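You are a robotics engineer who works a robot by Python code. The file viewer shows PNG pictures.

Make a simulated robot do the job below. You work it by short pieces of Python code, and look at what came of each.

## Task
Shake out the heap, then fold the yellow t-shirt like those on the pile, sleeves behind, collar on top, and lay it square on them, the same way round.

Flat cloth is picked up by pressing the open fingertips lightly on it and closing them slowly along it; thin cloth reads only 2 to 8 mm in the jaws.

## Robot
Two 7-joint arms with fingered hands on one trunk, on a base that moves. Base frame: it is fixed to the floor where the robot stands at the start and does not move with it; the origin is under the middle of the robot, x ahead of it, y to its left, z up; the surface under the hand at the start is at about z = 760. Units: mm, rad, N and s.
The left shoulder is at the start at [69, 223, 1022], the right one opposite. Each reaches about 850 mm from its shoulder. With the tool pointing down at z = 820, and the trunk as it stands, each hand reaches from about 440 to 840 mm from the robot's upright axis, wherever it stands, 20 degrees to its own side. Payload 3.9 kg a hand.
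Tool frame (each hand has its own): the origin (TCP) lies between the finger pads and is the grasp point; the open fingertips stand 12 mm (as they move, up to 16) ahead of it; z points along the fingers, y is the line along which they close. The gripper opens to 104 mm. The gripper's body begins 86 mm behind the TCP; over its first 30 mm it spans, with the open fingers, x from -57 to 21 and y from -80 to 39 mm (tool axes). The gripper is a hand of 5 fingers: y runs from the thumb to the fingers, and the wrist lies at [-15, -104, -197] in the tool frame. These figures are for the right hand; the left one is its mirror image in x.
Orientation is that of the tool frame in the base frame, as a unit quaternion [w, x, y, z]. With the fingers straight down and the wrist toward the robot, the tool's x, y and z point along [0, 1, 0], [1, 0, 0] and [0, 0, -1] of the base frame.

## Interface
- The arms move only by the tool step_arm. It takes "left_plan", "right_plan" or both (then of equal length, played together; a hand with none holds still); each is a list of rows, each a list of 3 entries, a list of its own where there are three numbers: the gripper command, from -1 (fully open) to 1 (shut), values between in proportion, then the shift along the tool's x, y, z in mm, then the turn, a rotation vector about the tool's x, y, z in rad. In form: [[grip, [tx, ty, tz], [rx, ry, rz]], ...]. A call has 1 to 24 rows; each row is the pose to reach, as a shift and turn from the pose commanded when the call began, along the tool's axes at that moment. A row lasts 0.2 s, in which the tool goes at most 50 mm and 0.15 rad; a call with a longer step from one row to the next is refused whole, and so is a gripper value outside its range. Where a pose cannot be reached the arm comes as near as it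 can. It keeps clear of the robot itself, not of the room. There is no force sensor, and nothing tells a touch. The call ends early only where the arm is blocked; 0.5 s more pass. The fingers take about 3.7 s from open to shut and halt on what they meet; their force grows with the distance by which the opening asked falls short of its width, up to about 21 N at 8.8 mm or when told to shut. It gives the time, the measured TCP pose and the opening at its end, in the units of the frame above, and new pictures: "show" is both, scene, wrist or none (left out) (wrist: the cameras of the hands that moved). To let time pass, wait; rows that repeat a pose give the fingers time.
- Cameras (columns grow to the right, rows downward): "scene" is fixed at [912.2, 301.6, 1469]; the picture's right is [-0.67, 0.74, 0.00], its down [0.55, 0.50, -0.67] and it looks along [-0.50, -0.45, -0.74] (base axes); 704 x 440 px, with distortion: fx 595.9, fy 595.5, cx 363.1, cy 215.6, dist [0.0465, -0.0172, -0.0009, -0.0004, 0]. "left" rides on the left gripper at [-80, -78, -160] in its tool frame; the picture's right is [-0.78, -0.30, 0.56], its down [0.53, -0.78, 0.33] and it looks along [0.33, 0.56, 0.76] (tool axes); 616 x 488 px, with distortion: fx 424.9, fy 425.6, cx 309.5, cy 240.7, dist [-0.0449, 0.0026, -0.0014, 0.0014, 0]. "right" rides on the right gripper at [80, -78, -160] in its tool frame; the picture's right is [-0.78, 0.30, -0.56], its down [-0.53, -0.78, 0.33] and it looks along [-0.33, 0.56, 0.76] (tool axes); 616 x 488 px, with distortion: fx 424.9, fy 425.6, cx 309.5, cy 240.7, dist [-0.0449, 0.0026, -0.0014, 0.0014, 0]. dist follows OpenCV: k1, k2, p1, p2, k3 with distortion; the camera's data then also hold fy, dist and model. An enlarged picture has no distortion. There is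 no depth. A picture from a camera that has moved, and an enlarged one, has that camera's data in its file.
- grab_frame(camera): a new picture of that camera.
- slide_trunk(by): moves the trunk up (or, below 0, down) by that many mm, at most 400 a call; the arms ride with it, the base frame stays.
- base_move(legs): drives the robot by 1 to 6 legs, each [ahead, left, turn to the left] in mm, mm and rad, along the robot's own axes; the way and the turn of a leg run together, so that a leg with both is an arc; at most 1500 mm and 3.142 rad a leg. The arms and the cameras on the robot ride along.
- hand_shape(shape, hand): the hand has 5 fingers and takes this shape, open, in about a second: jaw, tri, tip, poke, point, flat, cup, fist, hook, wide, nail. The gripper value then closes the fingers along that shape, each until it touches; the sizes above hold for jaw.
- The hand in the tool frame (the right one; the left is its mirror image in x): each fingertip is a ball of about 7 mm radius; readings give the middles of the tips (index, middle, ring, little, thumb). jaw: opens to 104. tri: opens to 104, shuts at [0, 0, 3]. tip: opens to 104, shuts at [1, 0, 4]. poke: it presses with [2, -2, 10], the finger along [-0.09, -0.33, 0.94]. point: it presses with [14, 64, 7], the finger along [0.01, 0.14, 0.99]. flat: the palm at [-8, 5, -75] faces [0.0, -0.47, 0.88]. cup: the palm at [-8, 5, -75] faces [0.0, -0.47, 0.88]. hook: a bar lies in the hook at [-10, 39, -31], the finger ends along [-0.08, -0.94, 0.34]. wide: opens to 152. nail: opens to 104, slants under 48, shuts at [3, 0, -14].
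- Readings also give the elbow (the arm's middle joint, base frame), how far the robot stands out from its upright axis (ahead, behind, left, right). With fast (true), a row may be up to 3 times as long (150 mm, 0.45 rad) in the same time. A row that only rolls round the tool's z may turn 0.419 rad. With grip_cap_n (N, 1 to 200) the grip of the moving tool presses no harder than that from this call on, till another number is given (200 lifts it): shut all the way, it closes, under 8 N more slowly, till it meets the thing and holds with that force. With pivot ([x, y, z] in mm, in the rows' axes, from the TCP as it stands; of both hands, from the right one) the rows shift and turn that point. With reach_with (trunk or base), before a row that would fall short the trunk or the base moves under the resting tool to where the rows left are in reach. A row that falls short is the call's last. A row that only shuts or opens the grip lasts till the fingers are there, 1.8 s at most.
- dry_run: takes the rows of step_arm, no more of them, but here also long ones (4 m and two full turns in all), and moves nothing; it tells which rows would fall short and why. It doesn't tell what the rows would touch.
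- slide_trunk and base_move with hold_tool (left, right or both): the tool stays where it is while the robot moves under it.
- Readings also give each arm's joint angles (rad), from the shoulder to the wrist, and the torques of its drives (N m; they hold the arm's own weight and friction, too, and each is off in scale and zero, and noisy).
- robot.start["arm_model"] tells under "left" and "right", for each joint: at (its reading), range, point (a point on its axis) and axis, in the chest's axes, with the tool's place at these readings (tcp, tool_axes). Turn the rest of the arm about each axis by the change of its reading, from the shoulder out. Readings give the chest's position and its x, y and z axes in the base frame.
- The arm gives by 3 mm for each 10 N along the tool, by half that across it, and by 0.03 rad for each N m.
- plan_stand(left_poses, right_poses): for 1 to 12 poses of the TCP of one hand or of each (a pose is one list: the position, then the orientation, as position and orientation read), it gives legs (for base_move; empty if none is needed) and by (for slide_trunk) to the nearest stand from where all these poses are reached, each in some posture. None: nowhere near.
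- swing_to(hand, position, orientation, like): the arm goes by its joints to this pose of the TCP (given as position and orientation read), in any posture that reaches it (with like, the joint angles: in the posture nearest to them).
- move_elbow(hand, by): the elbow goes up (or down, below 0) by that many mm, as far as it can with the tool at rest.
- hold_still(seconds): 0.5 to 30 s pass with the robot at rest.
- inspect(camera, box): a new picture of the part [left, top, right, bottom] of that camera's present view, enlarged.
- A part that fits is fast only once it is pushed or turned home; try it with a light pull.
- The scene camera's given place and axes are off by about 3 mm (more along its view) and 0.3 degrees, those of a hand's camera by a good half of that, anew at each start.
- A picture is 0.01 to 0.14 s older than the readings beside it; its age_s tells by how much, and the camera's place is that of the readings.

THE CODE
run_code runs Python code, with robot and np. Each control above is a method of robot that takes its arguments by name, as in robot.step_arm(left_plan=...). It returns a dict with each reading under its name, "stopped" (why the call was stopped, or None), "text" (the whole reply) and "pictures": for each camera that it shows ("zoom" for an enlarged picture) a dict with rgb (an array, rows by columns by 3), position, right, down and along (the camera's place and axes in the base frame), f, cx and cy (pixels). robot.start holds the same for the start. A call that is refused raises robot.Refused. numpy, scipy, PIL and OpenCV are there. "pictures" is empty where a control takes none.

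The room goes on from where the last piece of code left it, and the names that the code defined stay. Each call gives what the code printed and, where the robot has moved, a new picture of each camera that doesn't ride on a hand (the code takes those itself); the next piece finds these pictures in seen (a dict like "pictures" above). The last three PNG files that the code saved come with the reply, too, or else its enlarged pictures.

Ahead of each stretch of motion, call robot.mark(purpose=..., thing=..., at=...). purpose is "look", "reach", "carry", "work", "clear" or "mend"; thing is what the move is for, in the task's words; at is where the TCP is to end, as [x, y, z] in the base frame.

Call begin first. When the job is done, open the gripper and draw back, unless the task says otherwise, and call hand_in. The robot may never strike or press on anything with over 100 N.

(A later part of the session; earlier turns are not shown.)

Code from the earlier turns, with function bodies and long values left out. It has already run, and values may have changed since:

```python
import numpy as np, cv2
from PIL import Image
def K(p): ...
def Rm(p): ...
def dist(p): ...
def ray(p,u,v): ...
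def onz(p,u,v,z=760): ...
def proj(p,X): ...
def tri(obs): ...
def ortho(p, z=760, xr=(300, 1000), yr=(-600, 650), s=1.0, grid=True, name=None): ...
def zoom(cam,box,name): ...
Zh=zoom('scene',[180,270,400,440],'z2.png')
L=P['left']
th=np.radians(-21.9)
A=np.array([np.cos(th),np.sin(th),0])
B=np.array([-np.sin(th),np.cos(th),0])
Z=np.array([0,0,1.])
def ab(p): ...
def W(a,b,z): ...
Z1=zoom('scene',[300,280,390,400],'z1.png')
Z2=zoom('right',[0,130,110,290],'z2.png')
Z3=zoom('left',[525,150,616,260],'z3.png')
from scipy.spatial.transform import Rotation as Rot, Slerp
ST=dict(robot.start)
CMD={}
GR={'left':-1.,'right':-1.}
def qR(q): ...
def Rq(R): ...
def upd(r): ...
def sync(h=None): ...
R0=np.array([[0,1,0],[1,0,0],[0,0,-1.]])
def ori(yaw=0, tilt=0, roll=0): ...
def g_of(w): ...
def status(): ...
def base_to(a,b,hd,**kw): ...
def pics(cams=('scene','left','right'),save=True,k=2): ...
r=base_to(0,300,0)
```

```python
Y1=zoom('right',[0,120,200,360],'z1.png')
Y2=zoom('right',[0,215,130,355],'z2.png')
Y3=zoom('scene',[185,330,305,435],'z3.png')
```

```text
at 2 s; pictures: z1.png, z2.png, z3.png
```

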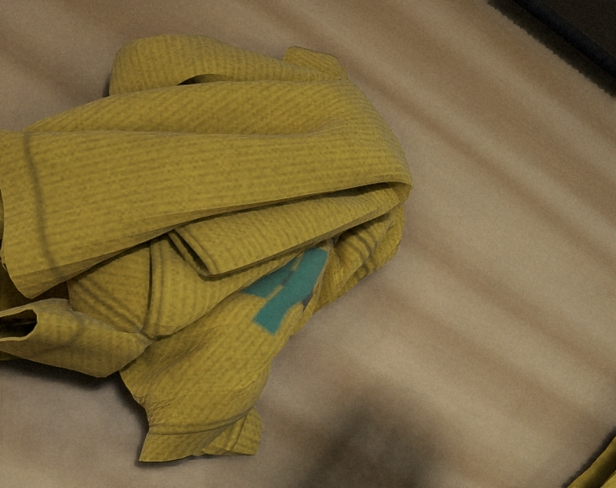

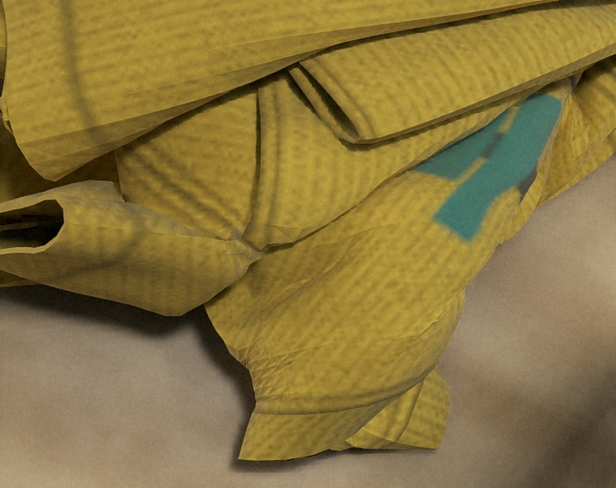

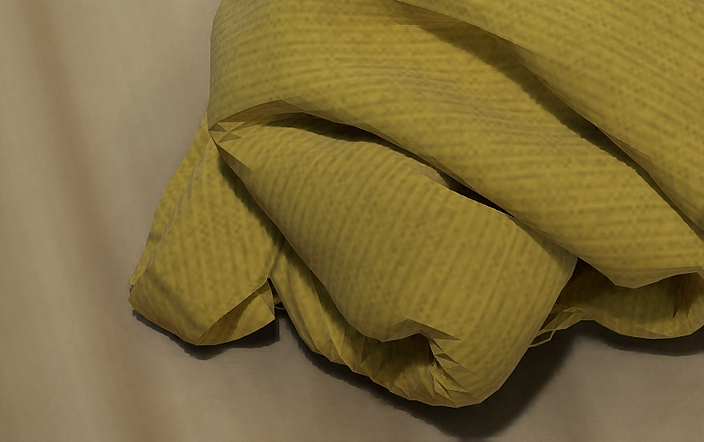

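```python
from scipy.interpolate import PchipInterpolator
def rows_of(h,poses):
    p0,Ra=CMD[h]; out=[]
    for p,Rr,g in poses:
        out.append([float(np.clip(g,-1,1)),(Ra.T@(np.array(p)-p0)).round(2).tolist(),Rot.from_matrix(Ra.T@Rr).as_rotvec().round(5).tolist()])
    return out
def play(show='none',dry=False,**kw):
    plans={h:kw.pop(h) for h in ['left','right'] if kw.get(h) is not None}
    kw.pop('left',None);kw.pop('right',None)
    n=len(next(iter(plans.values())))
    if dry:
        idx=np.unique(np.linspace(0,n-1,min(n,24)).round().astype(int))
        r=robot.dry_run(**{h+'_plan':rows_of(h,[v[i] for i in idx]) for h,v in plans.items()}); print(r['text']); return r
    k=int(np.ceil(n/24)); cuts=np.linspace(0,n,k+1).round().astype(int)
    for i,j in zip(cuts[:-1],cuts[1:]):
        r=robot.step_arm(show=show,**{h+'_plan':rows_of(h,v[i:j]) for h,v in plans.items()},**kw); upd(r)
        for h,v in plans.items(): CMD[h]=(np.array(v[j-1][0],float),v[j-1][1]); GR[h]=v[j-1][2]
        if r['stopped']: print('STOPPED',r['text']); sync(); break
        if 'short' in r['text']: print(r['text']); sync(); break
    return r
def curve(h,wps,n=None,v=40,w=0.11,ease=True,ts=None):
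    # wps: list of (pos,R,grip); smooth path from the commanded pose
    Ps=[CMD[h][0]]+[np.array(x[0],float) for x in wps]; Rs=[CMD[h][1]]+[x[1] for x in wps]; Gs=[GR[h]]+[x[2] for x in wps]
    d=[max(np.linalg.norm(Ps[i+1]-Ps[i])/v,Rot.from_matrix(Rs[i].T@Rs[i+1]).magnitude()/w,1e-3) for i in range(len(wps))]
    T=np.r_[0,np.cumsum(d)]; need=int(np.ceil(T[-1]*(1.25 if ease else 1)))+0
    if ts is not None: T=np.r_[0,ts]
    T=T/T[-1]
    n=n or max(need,1)
    s=np.arange(1,n+1)/n
    if ease: s=0.6*s+0.4*(3*s**2-2*s**3)
    s=np.clip(s,0,1)
    f=PchipInterpolator(T,np.array(Ps)); sl=Slerp(T,Rot.from_matrix(np.array(Rs)))
    return [(f(t),sl(t).as_matrix(),float(np.interp(t,T,Gs))) for t in s]
def both(lw,rw,n=None,**kw):
    n=n or max(len(curve('left',lw,**kw)),len(curve('right',rw,**kw)))
    return dict(left=curve('left',lw,n=n,**kw),right=curve('right',rw,n=n,**kw))
X,e=tri([(Z1,398,345),(Z3,378,255)]);print('tucked corner',ab(X),e)
X,e=tri([(Z1,408,222),(Z3,518,255),(Y2,50,180)]);print('C1',ab(X),e)
X,e=tri([(Z1,337,107),(Z2,78,222),(Y2,262,252)]);print('shoulder',ab(X),e)
Rg=ori(-40,35)
pre=W(580,274,812)-Rg[:,2]*75
print(ab(pre))
pl=curve('left',[(pre,Rg,g_of(45))])
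play(left=pl,dry=True); print(len(pl))
```

```text
tucked corner [584.2 294.1 776.7] [np.float64(2.215753811931036), np.float64(2.215753811931126)]
C1 [566.3 272.3 808.6] [np.float64(1.3125176393932116), np.float64(0.4724067455912942), np.float64(1.267047958642945)]
shoulder [570.7 224.6 816.1] [np.float64(1.3544939323644718), np.float64(1.2482837222554723), np.float64(1.4534487234166713)]
[547.  301.7 873.4]
every row is in reach
left fingertips at the last pose, as now bent (base frame): [[637.0, 29.0, 906.0], [653.0, 36.0, 905.0], [667.0, 45.0, 909.0], [674.0, 64.0, 923.0], [597.0, 117.0, 839.0]]
11
at 2 s; pictures: scene
```

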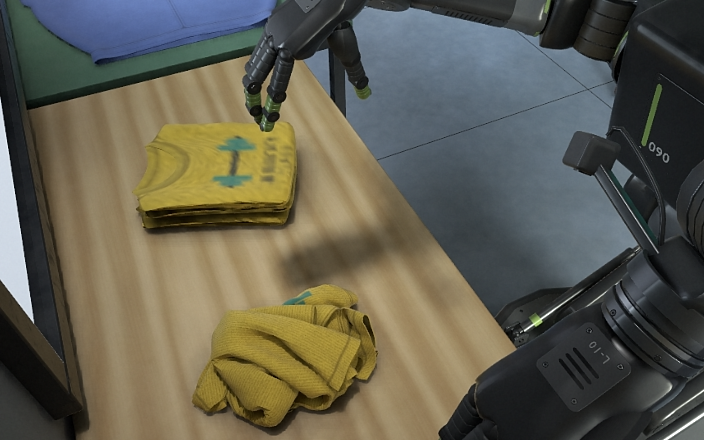

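```python
robot.mark(purpose='reach',thing='hem corner of the yellow t-shirt in the heap',at=W(580,274,812).round().tolist())
r=play(left=pl); status(); print(ST['left_fingertips'])
P2=pics(('left',))
```

```text
t 5.8 base [  3.2 307.5] 0.1 trunk [-150.0, 241.0] stopped None
left [546.1 301.3 874.9] cmd [547.  301.7 873.4] w 45.2 q [1.084, 0.593, -0.911, 2.128, 0.497, -0.941, 0.627] elb [297.2 695.  852. ]
right [ 544.9  120.4 1057.1] cmd [ 545.3  121.7 1057.1] w 103.7 q [1.901, 0.656, -0.946, 1.749, -1.944, 1.902, -2.243] elb [ 337.6 -107.9 1066. ]
[[-6.2, 29.6, 3.3], [10.9, 30.0, 4.1], [26.5, 31.1, 0.1], [42.7, 32.2, -12.7], [0.3, -29.1, 4.0]]
at 6 s; pictures: scene, left.png
```

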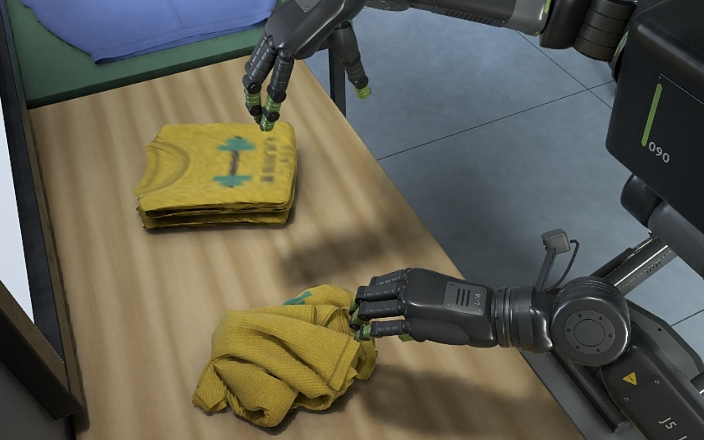

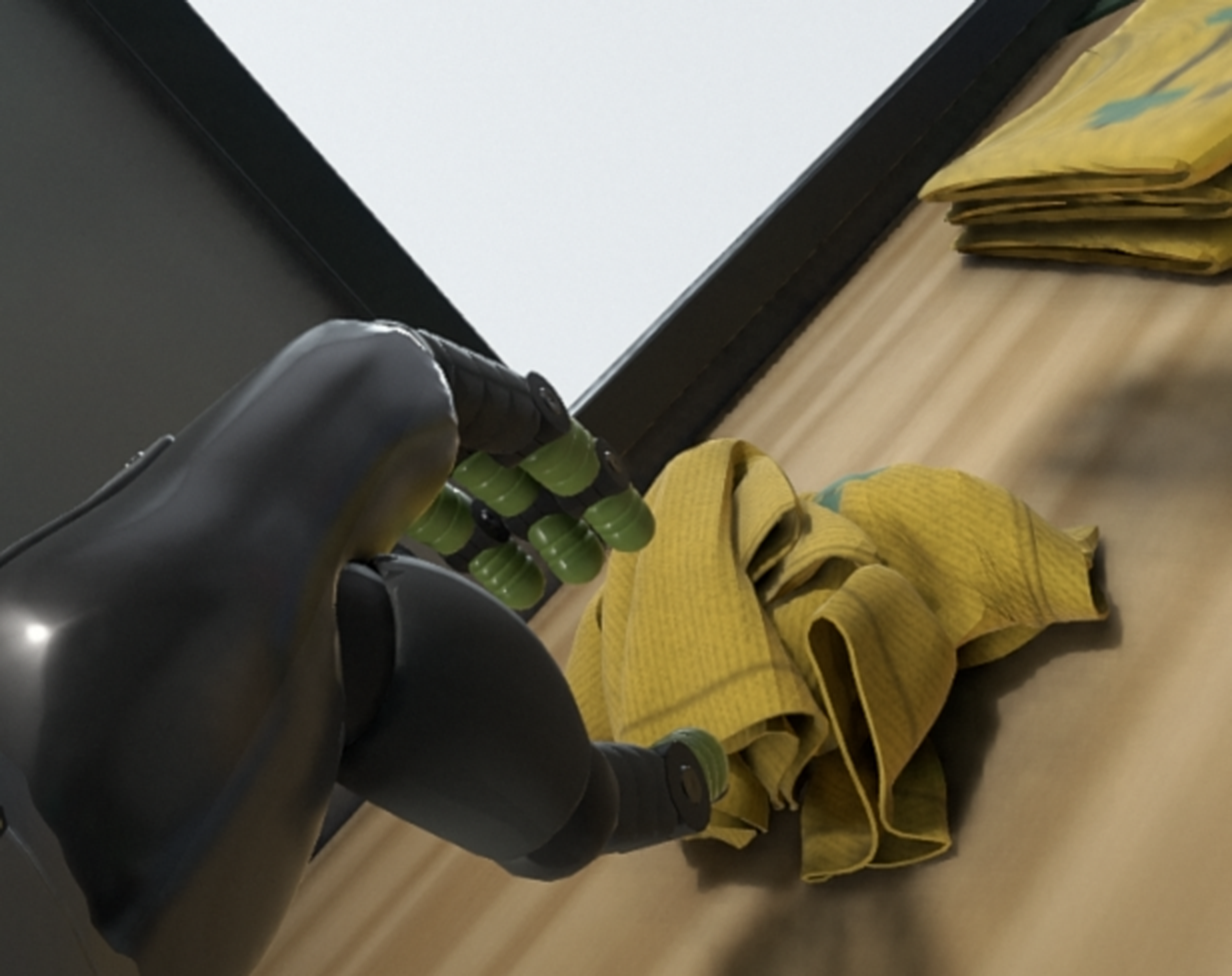

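```python
Y4=zoom('left',[320,300,480,450],'z1.png')
for o in ([(Z1,408,222),(Z3,518,255),(Y2,50,180)],[(Z1,398,345),(Z3,378,255)],[(Z1,333,410),(Z3,160,90)],[(Z1,432,367),(Z3,307,331)]):
    X,e=tri(o); print(ab(X),proj(Y4,X).round())
```

```text
[566.3 272.3 808.6] [[327. 167.]]
[584.2 294.1 776.7] [[294. 340.]]
[618.9 323.2 810.5] [[  6. 298.]]
[574.6 307.2 771.7] [[301. 434.]]
at 6 s; pictures: z1.png
```

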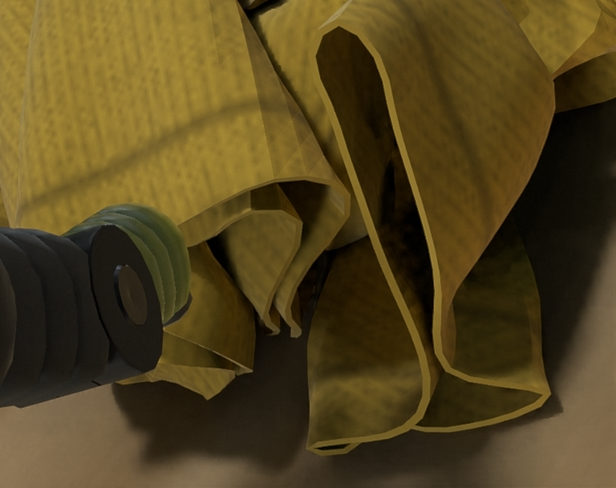

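```python
def onplane(p,u,v,X0,n):
    d=ray(p,u,v);o=np.array(p['position']); return o+d*((X0-o)@n)/(d@n)
C1=W(566.3,272.3,808.6); un=W(0.70,-0.71,0)
for px in [(345,190),(280,180),(190,222),(250,210),(235,255),(275,332),(210,245)]:
    print(px,ab(onplane(Y4,*px,C1,un)))
# seam line on flap: height
for o in ([(Y4,255,105),(Z1,360,225)],[(Y4,20,210),(Z1,290,378)]):
    X,e=tri(o);print(ab(X),e)
# plane sweep for flap height
def sweep(pa,pb,a,b,zs,half=12):
    g=np.arange(-half,half+.1,0.7); aa,bb=np.meshgrid(g,g); best=[]
    for z in zs:
        X=(a+aa.ravel())[:,None]*A+(b+bb.ravel())[:,None]*B+z*Z; v=[]
        for p in (pa,pb):
            uv=proj(p,X).astype(np.float32).reshape(*aa.shape,2)
            im=cv2.remap(p['rgb'].astype(np.float32).mean(2),uv[...,0],uv[...,1],cv2.INTER_LINEAR); im=im-cv2.GaussianBlur(im,(0,0),4); v.append(im/ (np.linalg.norm(im)+1e-6))
        best.append((v[0]*v[1]).sum())
    i=int(np.argmax(best)); return zs[i],round(float(best[i]),2)
for d in (15,30,45,60,80):
    print(d,sweep(Y1,Zh,587+0.77*d,292-0.64*d,np.arange(790,870,1.)))
```

```text
(345, 190) [566.5 272.5 802.4]
(280, 180) [572.5 278.4 810.2]
(190, 222) [586.8 292.5 809.8]
(250, 210) [578.7 284.6 806.7]
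(235, 255) [585.2 290.9 798.5]
(275, 332) [589.  294.7 777.4]
(210, 245) [586.9 292.7 803. ]
[584.1 268.9 815.8] [np.float64(0.29973930676623056), np.float64(0.29973930676619753)]
[627.6 308.6 815.3] [np.float64(0.6813439153528666), np.float64(0.6813439153529555)]
15 (np.float64(845.0), 0.33)
30 (np.float64(868.0), 0.08)
45 (np.float64(855.0), 0.11)
60 (np.float64(860.0), 0.13)
80 (np.float64(845.0), 0.22)
at 6 s; pictures: none, as the robot has not moved
```

```python
Rg=ori(-39,42); u=W(0.777,-0.629,0)
G=W(589,295,815)+u*25
robot.mark(purpose='reach',thing='hem corner of the yellow t-shirt',at=G.round().tolist())
pl=curve('left',[(G-u*32+Z*2,Rg,g_of(40)),(G,Rg,g_of(40))],v=15)
r=play(left=pl); status()
Y5=zoom('left',[240,230,440,420],'z1.png')
```

```text
t 8.0 base [  3.2 307.5] 0.1 trunk [-150.0, 241.0] stopped None
left [607.9 278.2 816.9] cmd [608.4 279.3 815. ] w 41.1 q [0.953, 0.475, -0.92, 1.845, 0.302, -0.606, 0.574] elb [285. 661. 811.]
right [ 545.   120.4 1057. ] cmd [ 545.3  121.7 1057.1] w 103.7 q [1.901, 0.656, -0.946, 1.749, -1.943, 1.902, -2.241] elb [ 337.6 -107.9 1067. ]
at 8 s; pictures: scene, z1.png
```

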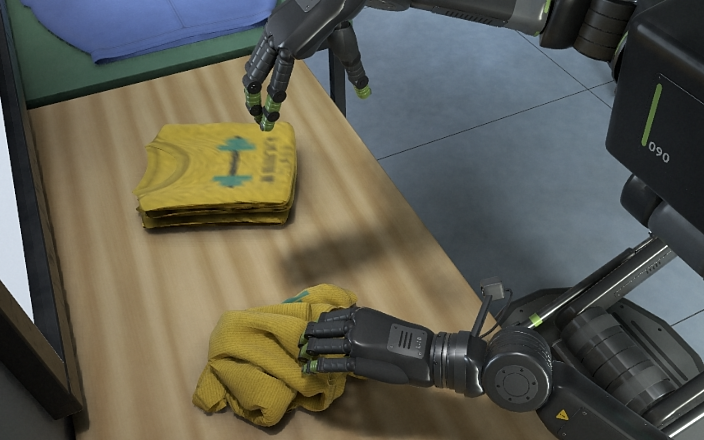

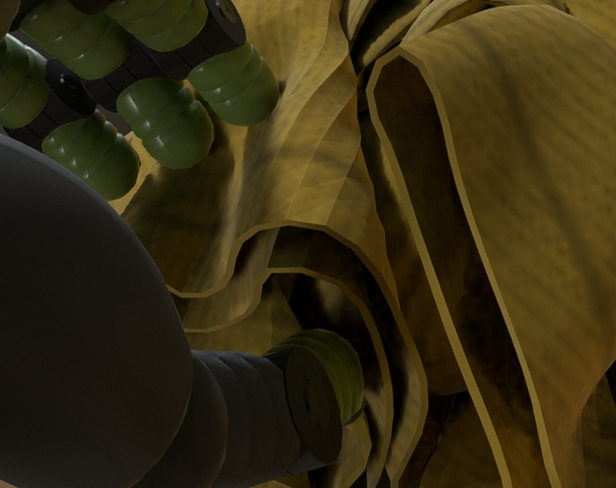

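```python
def hold(h,g,n=1): return [(CMD[h][0],CMD[h][1],g)]*n
r=play(left=hold('left',1.0)); status()
Y5=zoom('left',[240,230,440,420],'z1.png')
```

```text
t 9.1 base [  3.2 307.5] 0.1 trunk [-150.0, 241.0] stopped None
left [607.7 278.5 816.9] cmd [608.4 279.3 815. ] w 27.6 q [0.953, 0.475, -0.918, 1.845, 0.3, -0.606, 0.574] elb [285. 661. 811.]
right [ 545.   120.2 1057.1] cmd [ 545.3  121.7 1057.1] w 103.7 q [1.901, 0.656, -0.946, 1.749, -1.943, 1.902, -2.243] elb [ 337.6 -107.9 1066. ]
at 10 s; pictures: scene, z1.png
```

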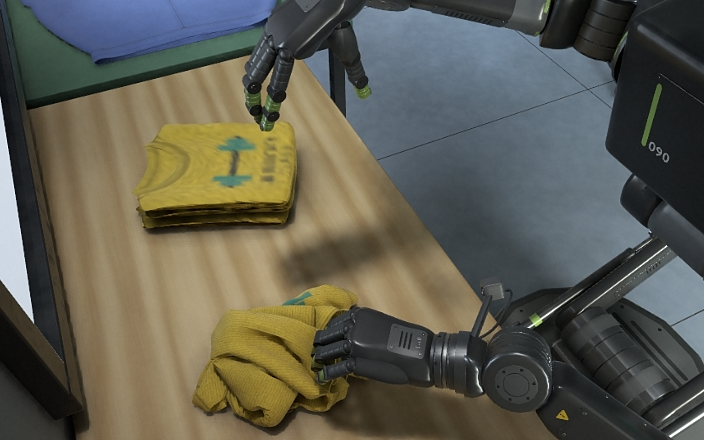

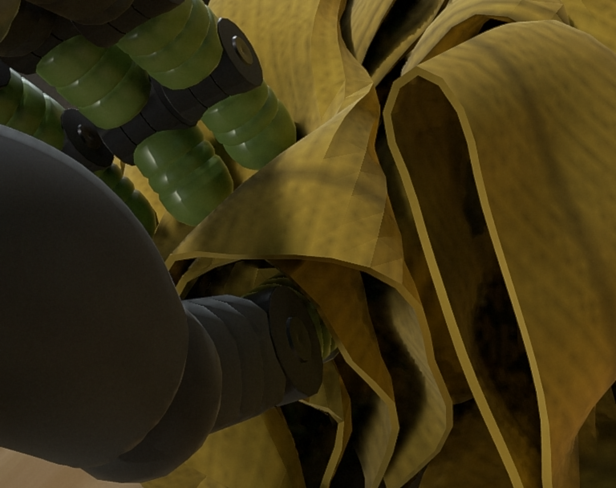

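```python
r=play(left=hold('left',1.0,4)); status(); print(ST['left_fingertips'])
Y5=zoom('left',[240,230,440,420],'z1.png')
```

```text
t 12.5 base [  3.2 307.5] 0.1 trunk [-150.0, 241.0] stopped None
left [607.7 278.5 816.7] cmd [608.4 279.3 815. ] w 0.0 q [0.951, 0.475, -0.918, 1.845, 0.3, -0.606, 0.574] elb [285. 661. 811.]
right [ 544.9  120.3 1057.1] cmd [ 545.3  121.7 1057.1] w 103.7 q [1.901, 0.656, -0.946, 1.749, -1.943, 1.902, -2.243] elb [ 337.6 -107.9 1066. ]
[[-3.8, 7.3, 5.4], [7.6, 3.5, 5.6], [26.4, 0.4, -0.6], [42.0, 2.2, -12.6], [-1.7, -7.5, 5.2]]
at 13 s; pictures: scene, z1.png
```

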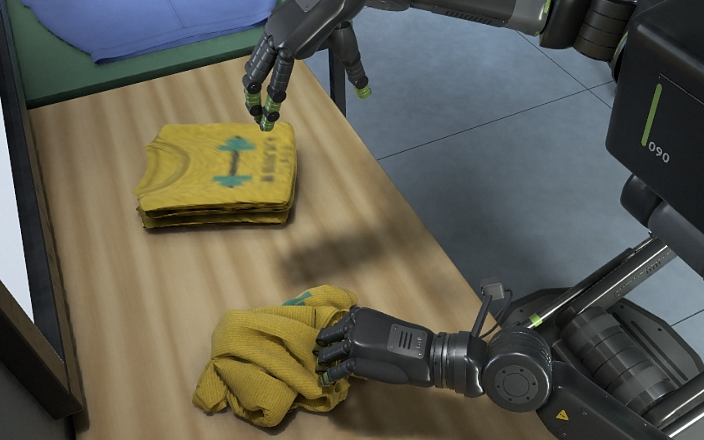

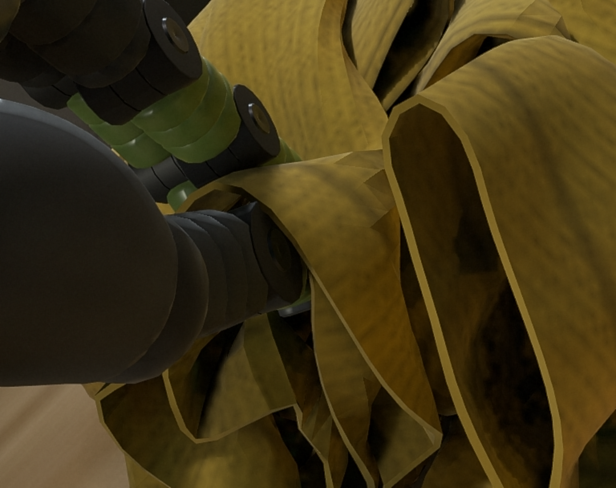

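```python
robot.mark(purpose='work',thing='yellow t-shirt: lift it out of the heap to shake it out',at=W(620,300,1150).round().tolist())
pl=curve('left',[(W(612,283,900),ori(-39,42),1),(W(620,300,1120),ori(-39,45),1)],v=30)
r=play(left=pl); status()
P3=pics(('right','left'),k=1.5)
```

```text
t 15.7 base [  3.2 307.5] 0.1 trunk [-150.0, 241.0] stopped None
left [ 619.5  299.3 1121.4] cmd [ 620.  300. 1120.] w 0.0 q [1.62, 0.449, -0.782, 1.775, 0.864, -1.021, 0.503] elb [372.9 654.3 988. ]
right [ 544.8  120.3 1057.1] cmd [ 545.3  121.7 1057.1] w 103.7 q [1.902, 0.656, -0.944, 1.751, -1.943, 1.904, -2.241] elb [ 337.6 -107.9 1066. ]
at 17 s; pictures: scene, right.png, left.png
```

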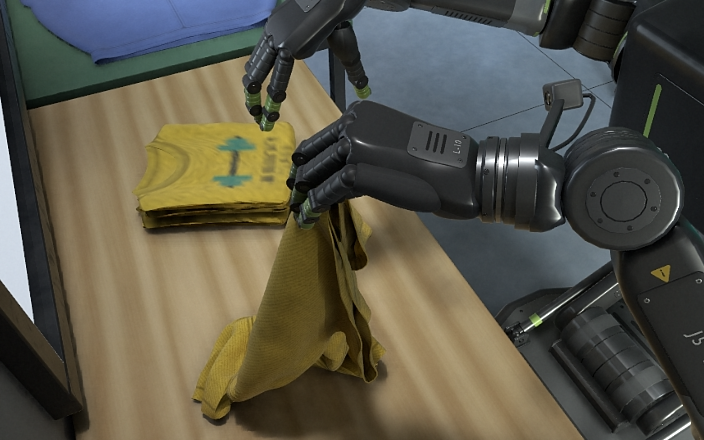

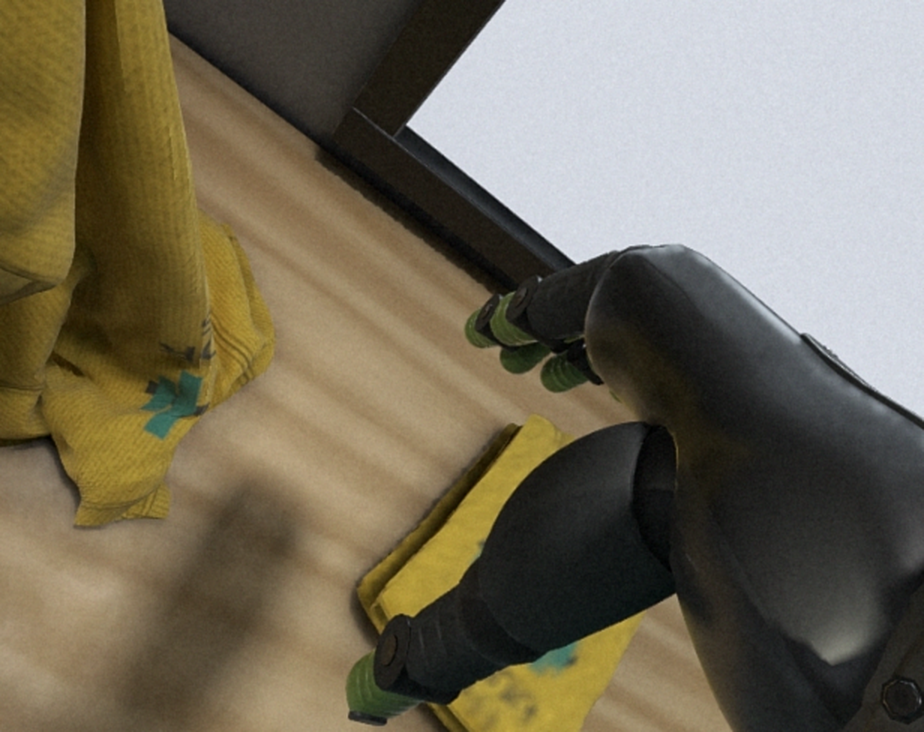

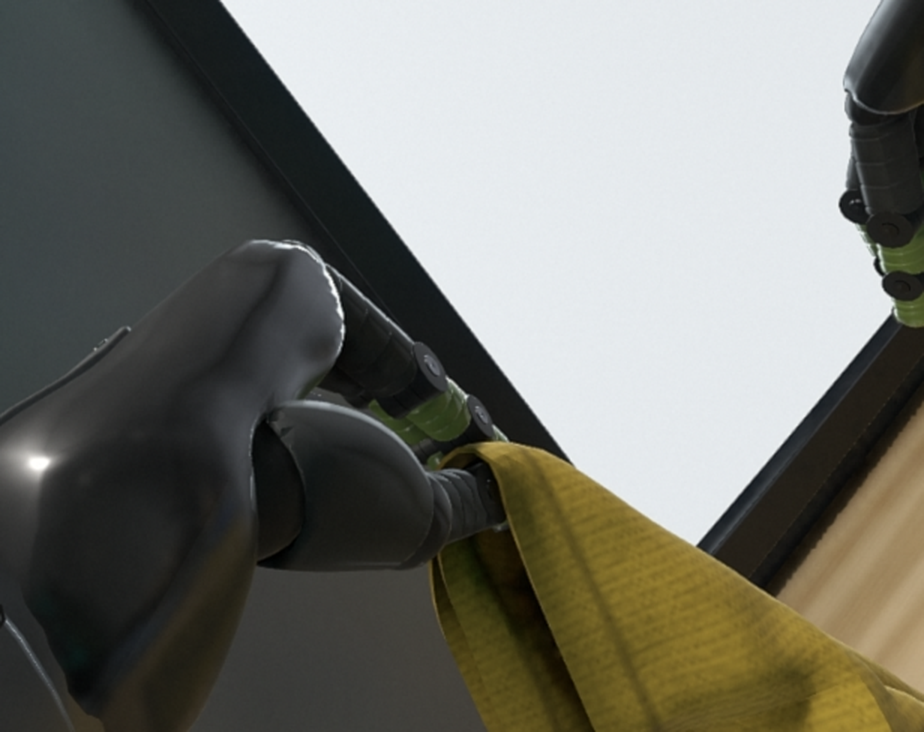

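```python
robot.mark(purpose='work',thing='yellow t-shirt: lift it out of the heap to shake it out',at=W(620,300,1330).round().tolist())
r=robot.slide_trunk(by=210); upd(r); sync(); status(); print(ST['chest position'],ST['chest axes'])
P3=pics(('right','left'),k=1.5)
```

```text
t 20.3 base [  3.2 307.5] 0.1 trunk [-360.0, 31.0] stopped None
left [ 619.8  299.  1330.9] cmd [ 619.8  299.  1330.9] w 0.0 q [1.325, 0.307, -0.648, 1.56, 0.846, -0.983, 0.246] elb [ 326.   612.8 1183. ]
right [ 545.7  119.7 1266.3] cmd [ 545.7  119.7 1266.3] w 103.7 q [1.805, 0.646, -1.197, 1.557, -1.908, 1.672, -2.313] elb [ 278.3 -102.6 1315. ]
[92.4, 288.6, 1245.8] [[0.9269, -0.3752, -0.007], [0.3752, 0.9269, 0.0007], [0.0062, -0.0032, 1.0]]
at 22 s; pictures: scene, right.png, left.png
```

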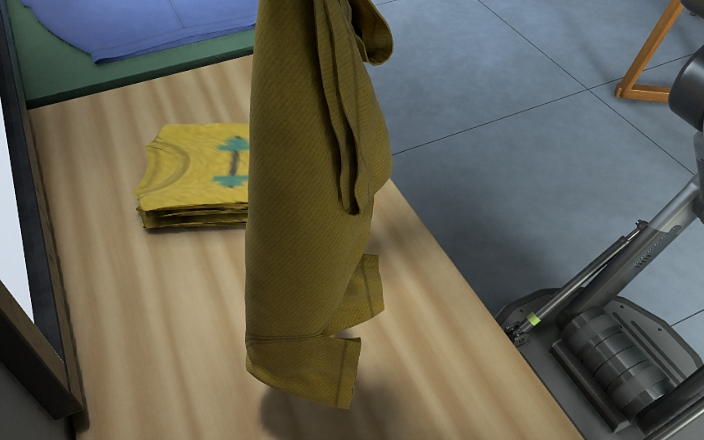

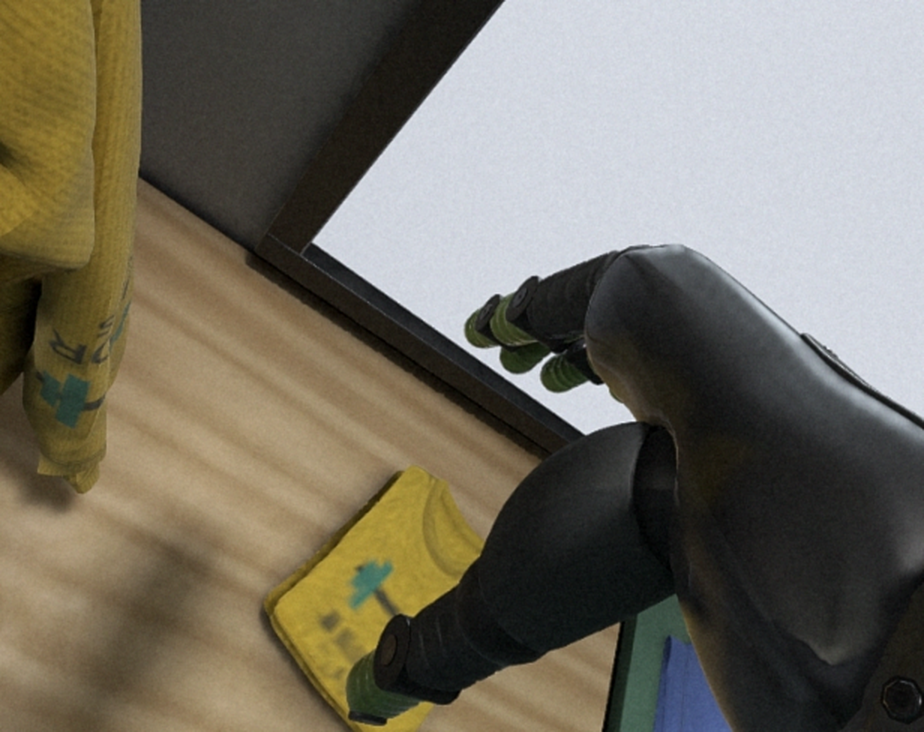

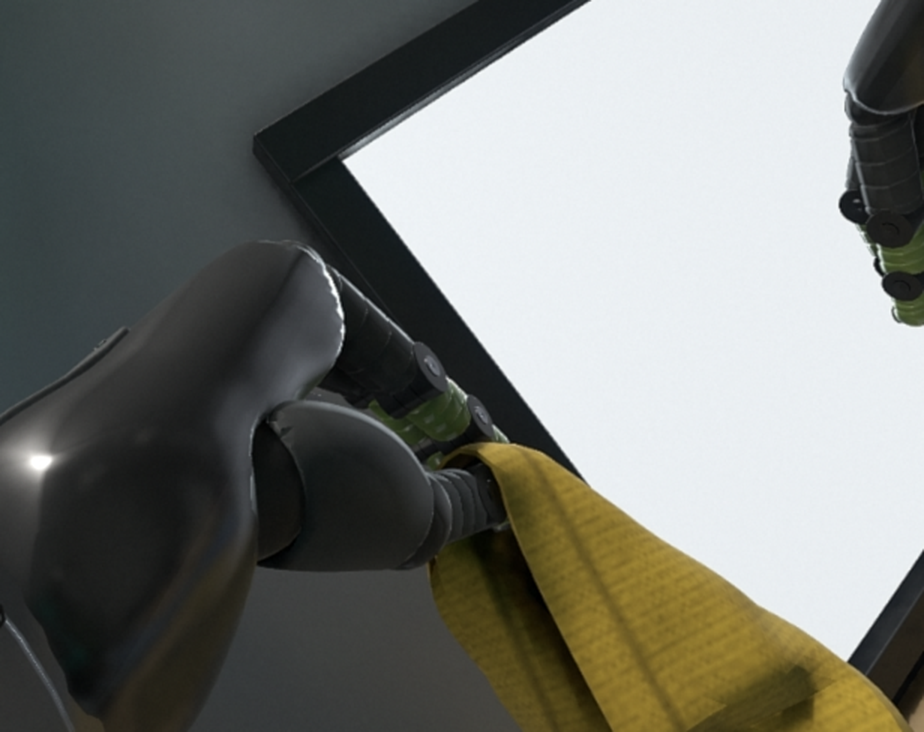

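```python
Y1=zoom('scene',[230,0,430,230],'z1.png')
Y2=zoom('scene',[230,230,430,430],'z2.png')
Y3=zoom('right',[0,0,200,340],'z3.png')
print(ab(onplane(P3['right'],20,178,W(620,300,0),W(0.3,1,0))))
S3=robot.grab_frame(camera='scene')['pictures']['scene']
for z in (1200,1150,1100,1050,1000): print(z,ab(onz(S3,352,213,z)),ab(onz(S3,380,62,z)))
```

```text
[ 627.   297.9 1053.8]
1200 [ 632.1  396.7 1200. ] [ 543.   260.4 1200. ]
1150 [ 613.2  355.1 1150. ] [ 507.5  193.5 1150. ]
1100 [ 594.2  313.6 1100. ] [ 472.   126.7 1100. ]
1050 [ 575.3  272.1 1050. ] [ 436.5   59.8 1050. ]
1000 [ 556.4  230.6 1000. ] [ 401.   -7. 1000.]
at 24 s; pictures: z1.png, z2.png, z3.png
```

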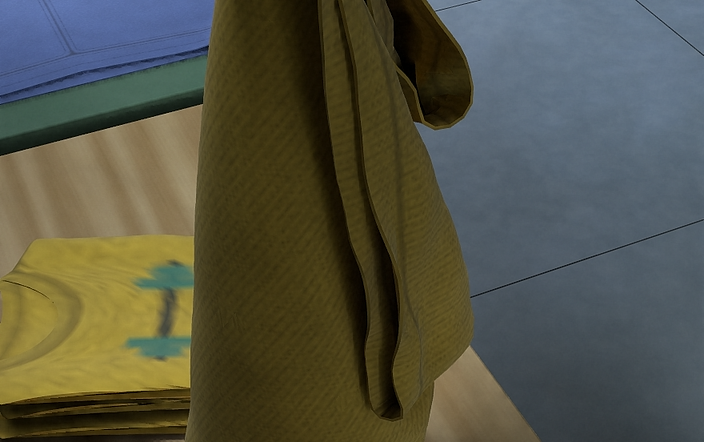

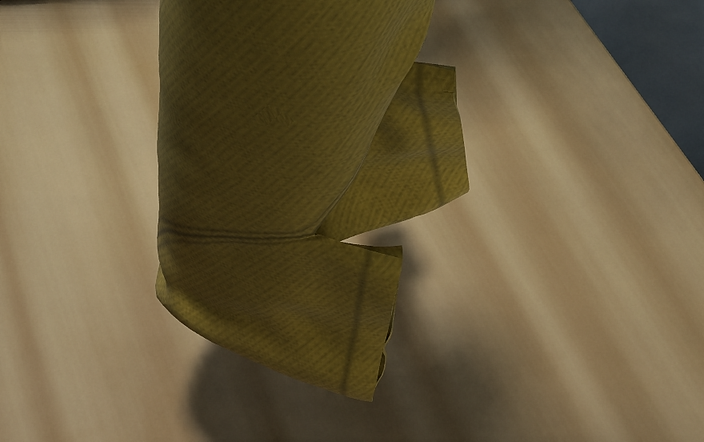

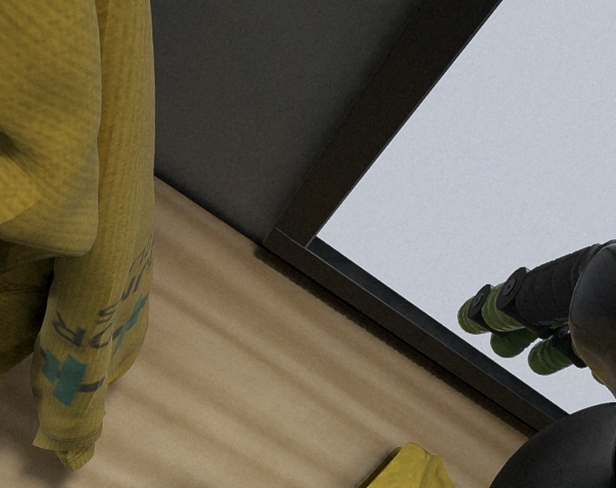

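```python
RL=ori(0,22); RR=ori(-30,0,88)
preR=W(580,310,1205)-RR[:,2]*130
print(ab(preR))
pl=both([(W(620,370,1320),RL,1)],[(preR,RR,g_of(60))],v=30)
play(dry=True,**pl); print(len(pl['left']))
```

```text
[ 515.   197.5 1209.5]
every row is in reach
left fingertips at the last pose, as now bent (base frame): [[719.0, 106.0, 1319.0], [721.0, 118.0, 1317.0], [723.0, 138.0, 1321.0], [726.0, 153.0, 1333.0], [707.0, 114.0, 1313.0]]
right fingertips at the last pose, as now bent (base frame): [[589.0, -51.0, 1217.0], [589.0, -51.0, 1200.0], [586.0, -54.0, 1184.0], [569.0, -64.0, 1169.0], [515.0, 41.0, 1212.0]]
19
at 24 s; pictures: scene
```

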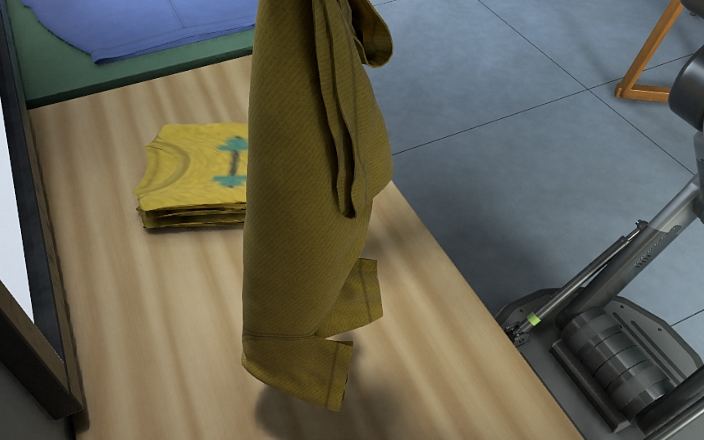

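```python
robot.mark(purpose='reach',thing='second hem corner of the yellow t-shirt',at=W(580,310,1205).round().tolist())
r=play(**pl); status()
P4=pics(('right','left'),k=1.5)
```

```text
t 28.4 base [  3.2 307.5] 0.1 trunk [-360.0, 31.0] stopped None
left [ 619.   370.6 1320. ] cmd [ 620.  370. 1320.] w 0.0 q [1.562, 0.206, -0.78, 1.428, 0.503, -1.681, 0.716] elb [ 339.7  578.6 1256. ]
right [ 513.   199.  1211.8] cmd [ 515.   197.5 1209.5] w 61.2 q [0.557, 0.651, -0.461, 2.244, -2.854, 0.864, -1.0] elb [ 169.  -112.1 1029. ]
at 30 s; pictures: scene, right.png, left.png
```

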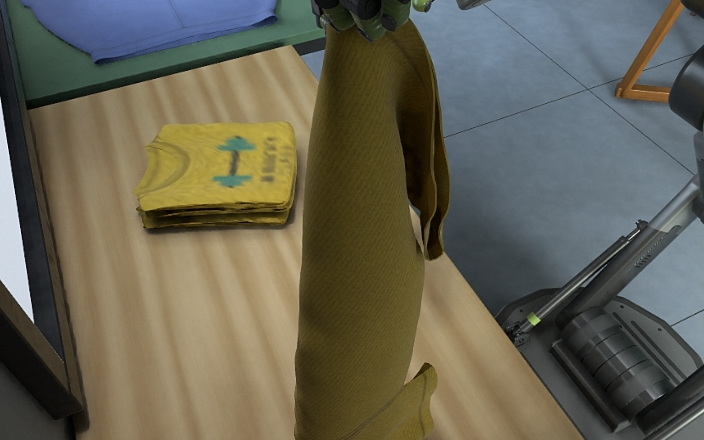

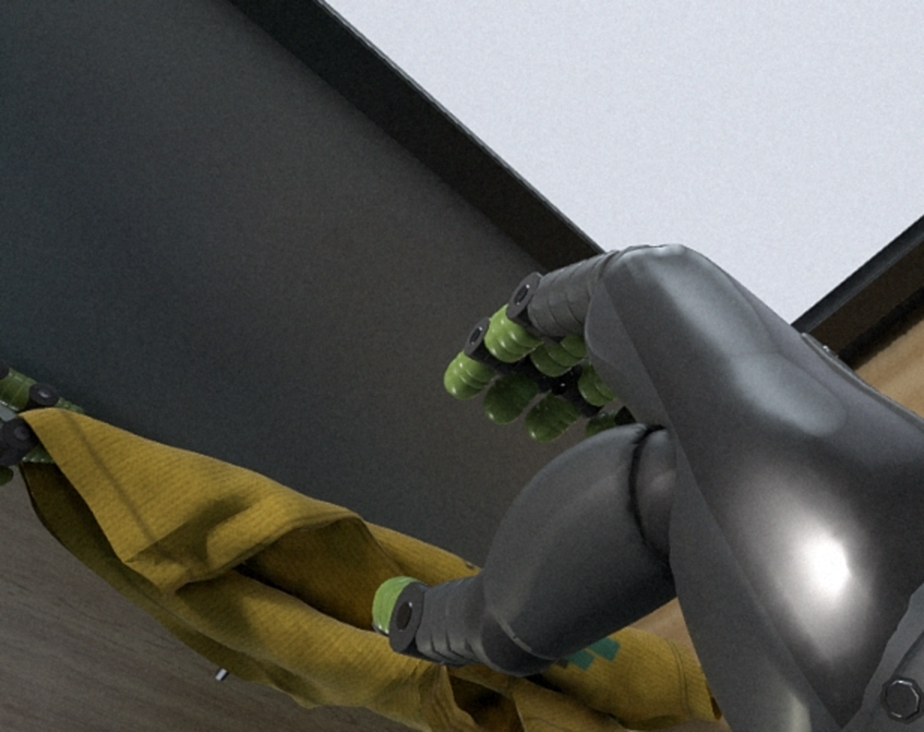

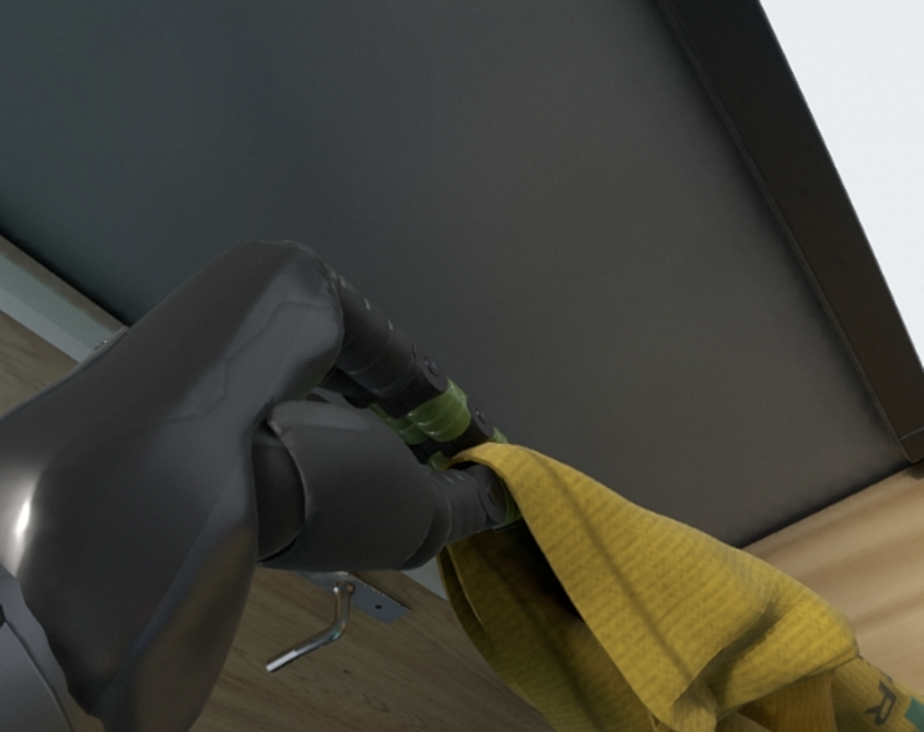

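```python
Y1=zoom('right',[0,250,270,470],'z1.png')
Y2=zoom('left',[290,270,616,488],'z2.png')
Y3=zoom('right',[60,320,180,420],'z3.png')
for o in ([(P4['right'],168/1.5,594/1.5),(P4['left'],690/1.5,735/1.5)],[(P4['right'],125/1.5,560/1.5),(P4['left'],672/1.5,700/1.5)],[(P4['right'],360/1.5,518/1.5),(P4['left'],858/1.5,655/1.5)]):
    X,e=tri(o);print(ab(X),e)
```

```text
[ 561.6  360.7 1240. ] [np.float64(3.6683478057338084), np.float64(3.6683478057337777)]
[ 562.3  353.8 1264.5] [np.float64(3.2023481382090875), np.float64(3.2023481382092007)]
[ 596.4  308.3 1178.6] [np.float64(4.417180404835118), np.float64(4.4171804048352525)]
at 30 s; pictures: z1.png, z2.png, z3.png
```

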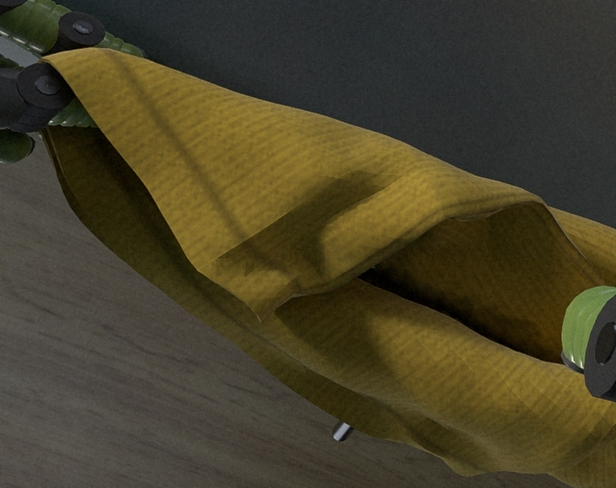

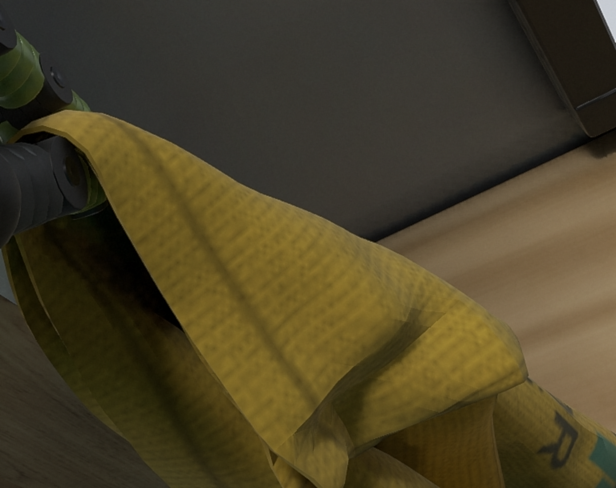

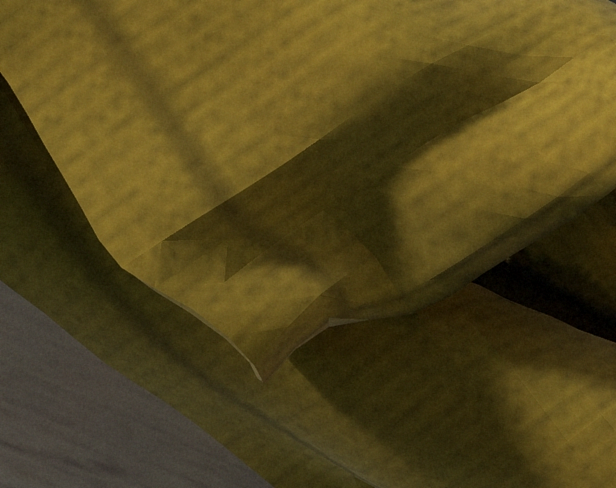

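```python
def frame(z,y):
    z=np.array(z,float);z/=np.linalg.norm(z);y=np.array(y,float);y=y-z*(y@z);y/=np.linalg.norm(y);return np.stack([np.cross(y,z),y,z],1)
RL=ori(32,22); 
RR=frame(W(0.94,0.30,0.18),W(0.25,-0.92,0.3))
K2=W(620-44,330-39,1240)
preR=K2-RR[:,2]*60
pl=both([(W(620,330,1320),RL,1)],[(preR,RR,g_of(50))],v=30)
play(dry=True,**pl); print(len(pl['left']))
```

```text
right hand would fall short: row 2, 3, 4, 5, 6, 7, 8, 9, 10 (row 2: the arm would meet the robot's body; short by 5.0 mm and 0.052 rad; another posture of the arm reaches the last pose; with reach_with the robot looks for a place from which the rows are in reach)
left fingertips at the last pose, as now bent (base frame): [[706.0, 73.0, 1319.0], [703.0, 85.0, 1317.0], [693.0, 102.0, 1321.0], [688.0, 117.0, 1333.0], [692.0, 74.0, 1313.0]]
right fingertips at the last pose, as now bent (base frame): [[581.0, 28.0, 1249.0], [584.0, 23.0, 1233.0], [582.0, 17.0, 1217.0], [572.0, 11.0, 1201.0], [591.0, 97.0, 1221.0]]
10
at 30 s; pictures: scene
```

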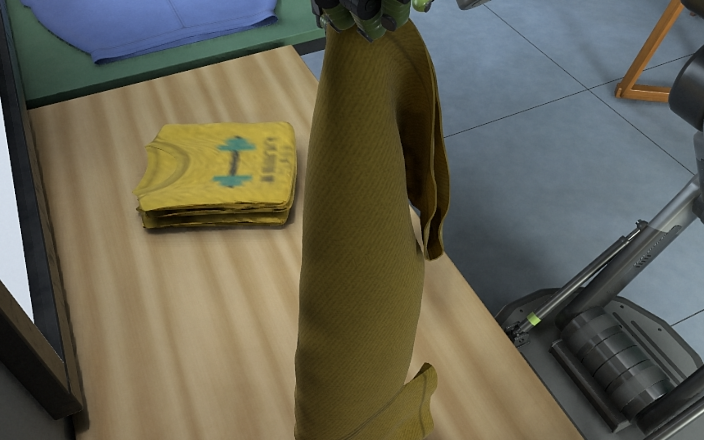

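```python
from scipy.optimize import least_squares
AM=robot.start['arm_model']
def chest(): return np.array(ST['chest position'],float),np.array(ST['chest axes'],float).T
def fk(h,q,ch=None):
    m=AM[h]; Rr=np.eye(3); t=np.zeros(3); pts=[]
    for i in range(7):
        p=np.array(m['point'][i]); pts.append(Rr@p+t)
        Ri=Rot.from_rotvec(np.array(m['axis'][i])*(q[i]-m['at'][i])).as_matrix()
        t=t+Rr@(p-Ri@p); Rr=Rr@Ri
    cp,cR=ch or chest()
    return cp+cR@(Rr@np.array(m['tcp'])+t), cR@Rr@np.array(m['tool_axes']).T, np.array([cp+cR@p for p in pts])
for h in ['left','right']:
    p,Rr,pts=fk(h,ST[h+'_joint angles']); print(h,(p-ST[h+'_position']).round(1),Rot.from_matrix(Rr.T@qR(ST[h+'_orientation'])).magnitude(),[ab(x) for x in pts[[1,3,5,6]]])
def ik(h,p,Rr,q0,ch=None,wq=3.):
    lo,hi=np.array(AM[h]['range']).T; q0=np.clip(np.array(q0,float),lo+.02,hi-.02)
    def f(q):
        a,b,_=fk(h,q,ch); return np.r_[a-p,200*Rot.from_matrix(b.T@Rr).as_rotvec(),wq*(q-q0)]
    s=least_squares(f,q0,bounds=(lo+.01,hi-.01)); return s.x,np.linalg.norm(s.fun[:6])
for q0 in (ST['right_joint angles'],[1.0,0.6,-0.8,1.9,0.3,-0.9,2.1],[1.0,0.6,-0.8,1.9,0.3,-0.9,-2.1],[1.3,0.6,-1.2,1.9,-2.,0.9,-1.]):
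    q,e=ik('right',preR,RR,q0); print(q.round(2),round(e,1),[ab(x) for x in fk('right',q)[2][[3,5]]])
```

```text
left [-3.   1.2  2.2] 0.0023502804529113154 [array([  14.8,  525.2, 1245.9]), array([ 338.6,  577.6, 1256.3]), array([ 444.8,  386. , 1465.6]), array([ 492. ,  385.8, 1437.4])]
right [-2.4  1.   1.9] 0.003469763793792018 [array([  13.6,   79.1, 1245.6]), array([ 168.2, -112.6, 1028.6]), array([ 321.4,   79.8, 1205.9]), array([ 371.9,  101.3, 1204.3])]
[ 0.14 -0.39 -0.3   1.81 -2.41 -0.4  -2.99] 66.6 [array([ 74.4, 209.6, 950.7]), array([ 346.1,  270.3, 1070.7])]
[ 0.84  0.2  -1.14  1.94 -1.03 -1.61  2.53] 0.1 [array([ 259.6,   31.8, 1033.5]), array([ 313.9,  306.9, 1148.8])]
[ 1.67  0.29 -1.98  1.97 -0.24 -2.   -2.99] 24.1 [array([ 332.1,    3.1, 1269.1]), array([ 322.9,  283. , 1153.1])]
[ 2.16 -0.19 -2.49  1.94 -2.53  2.    0.9 ] 0.3 [array([ 289. ,  152.4, 1408.6]), array([ 313.9,  307. , 1149. ])]
at 30 s; pictures: none, as the robot has not moved
```

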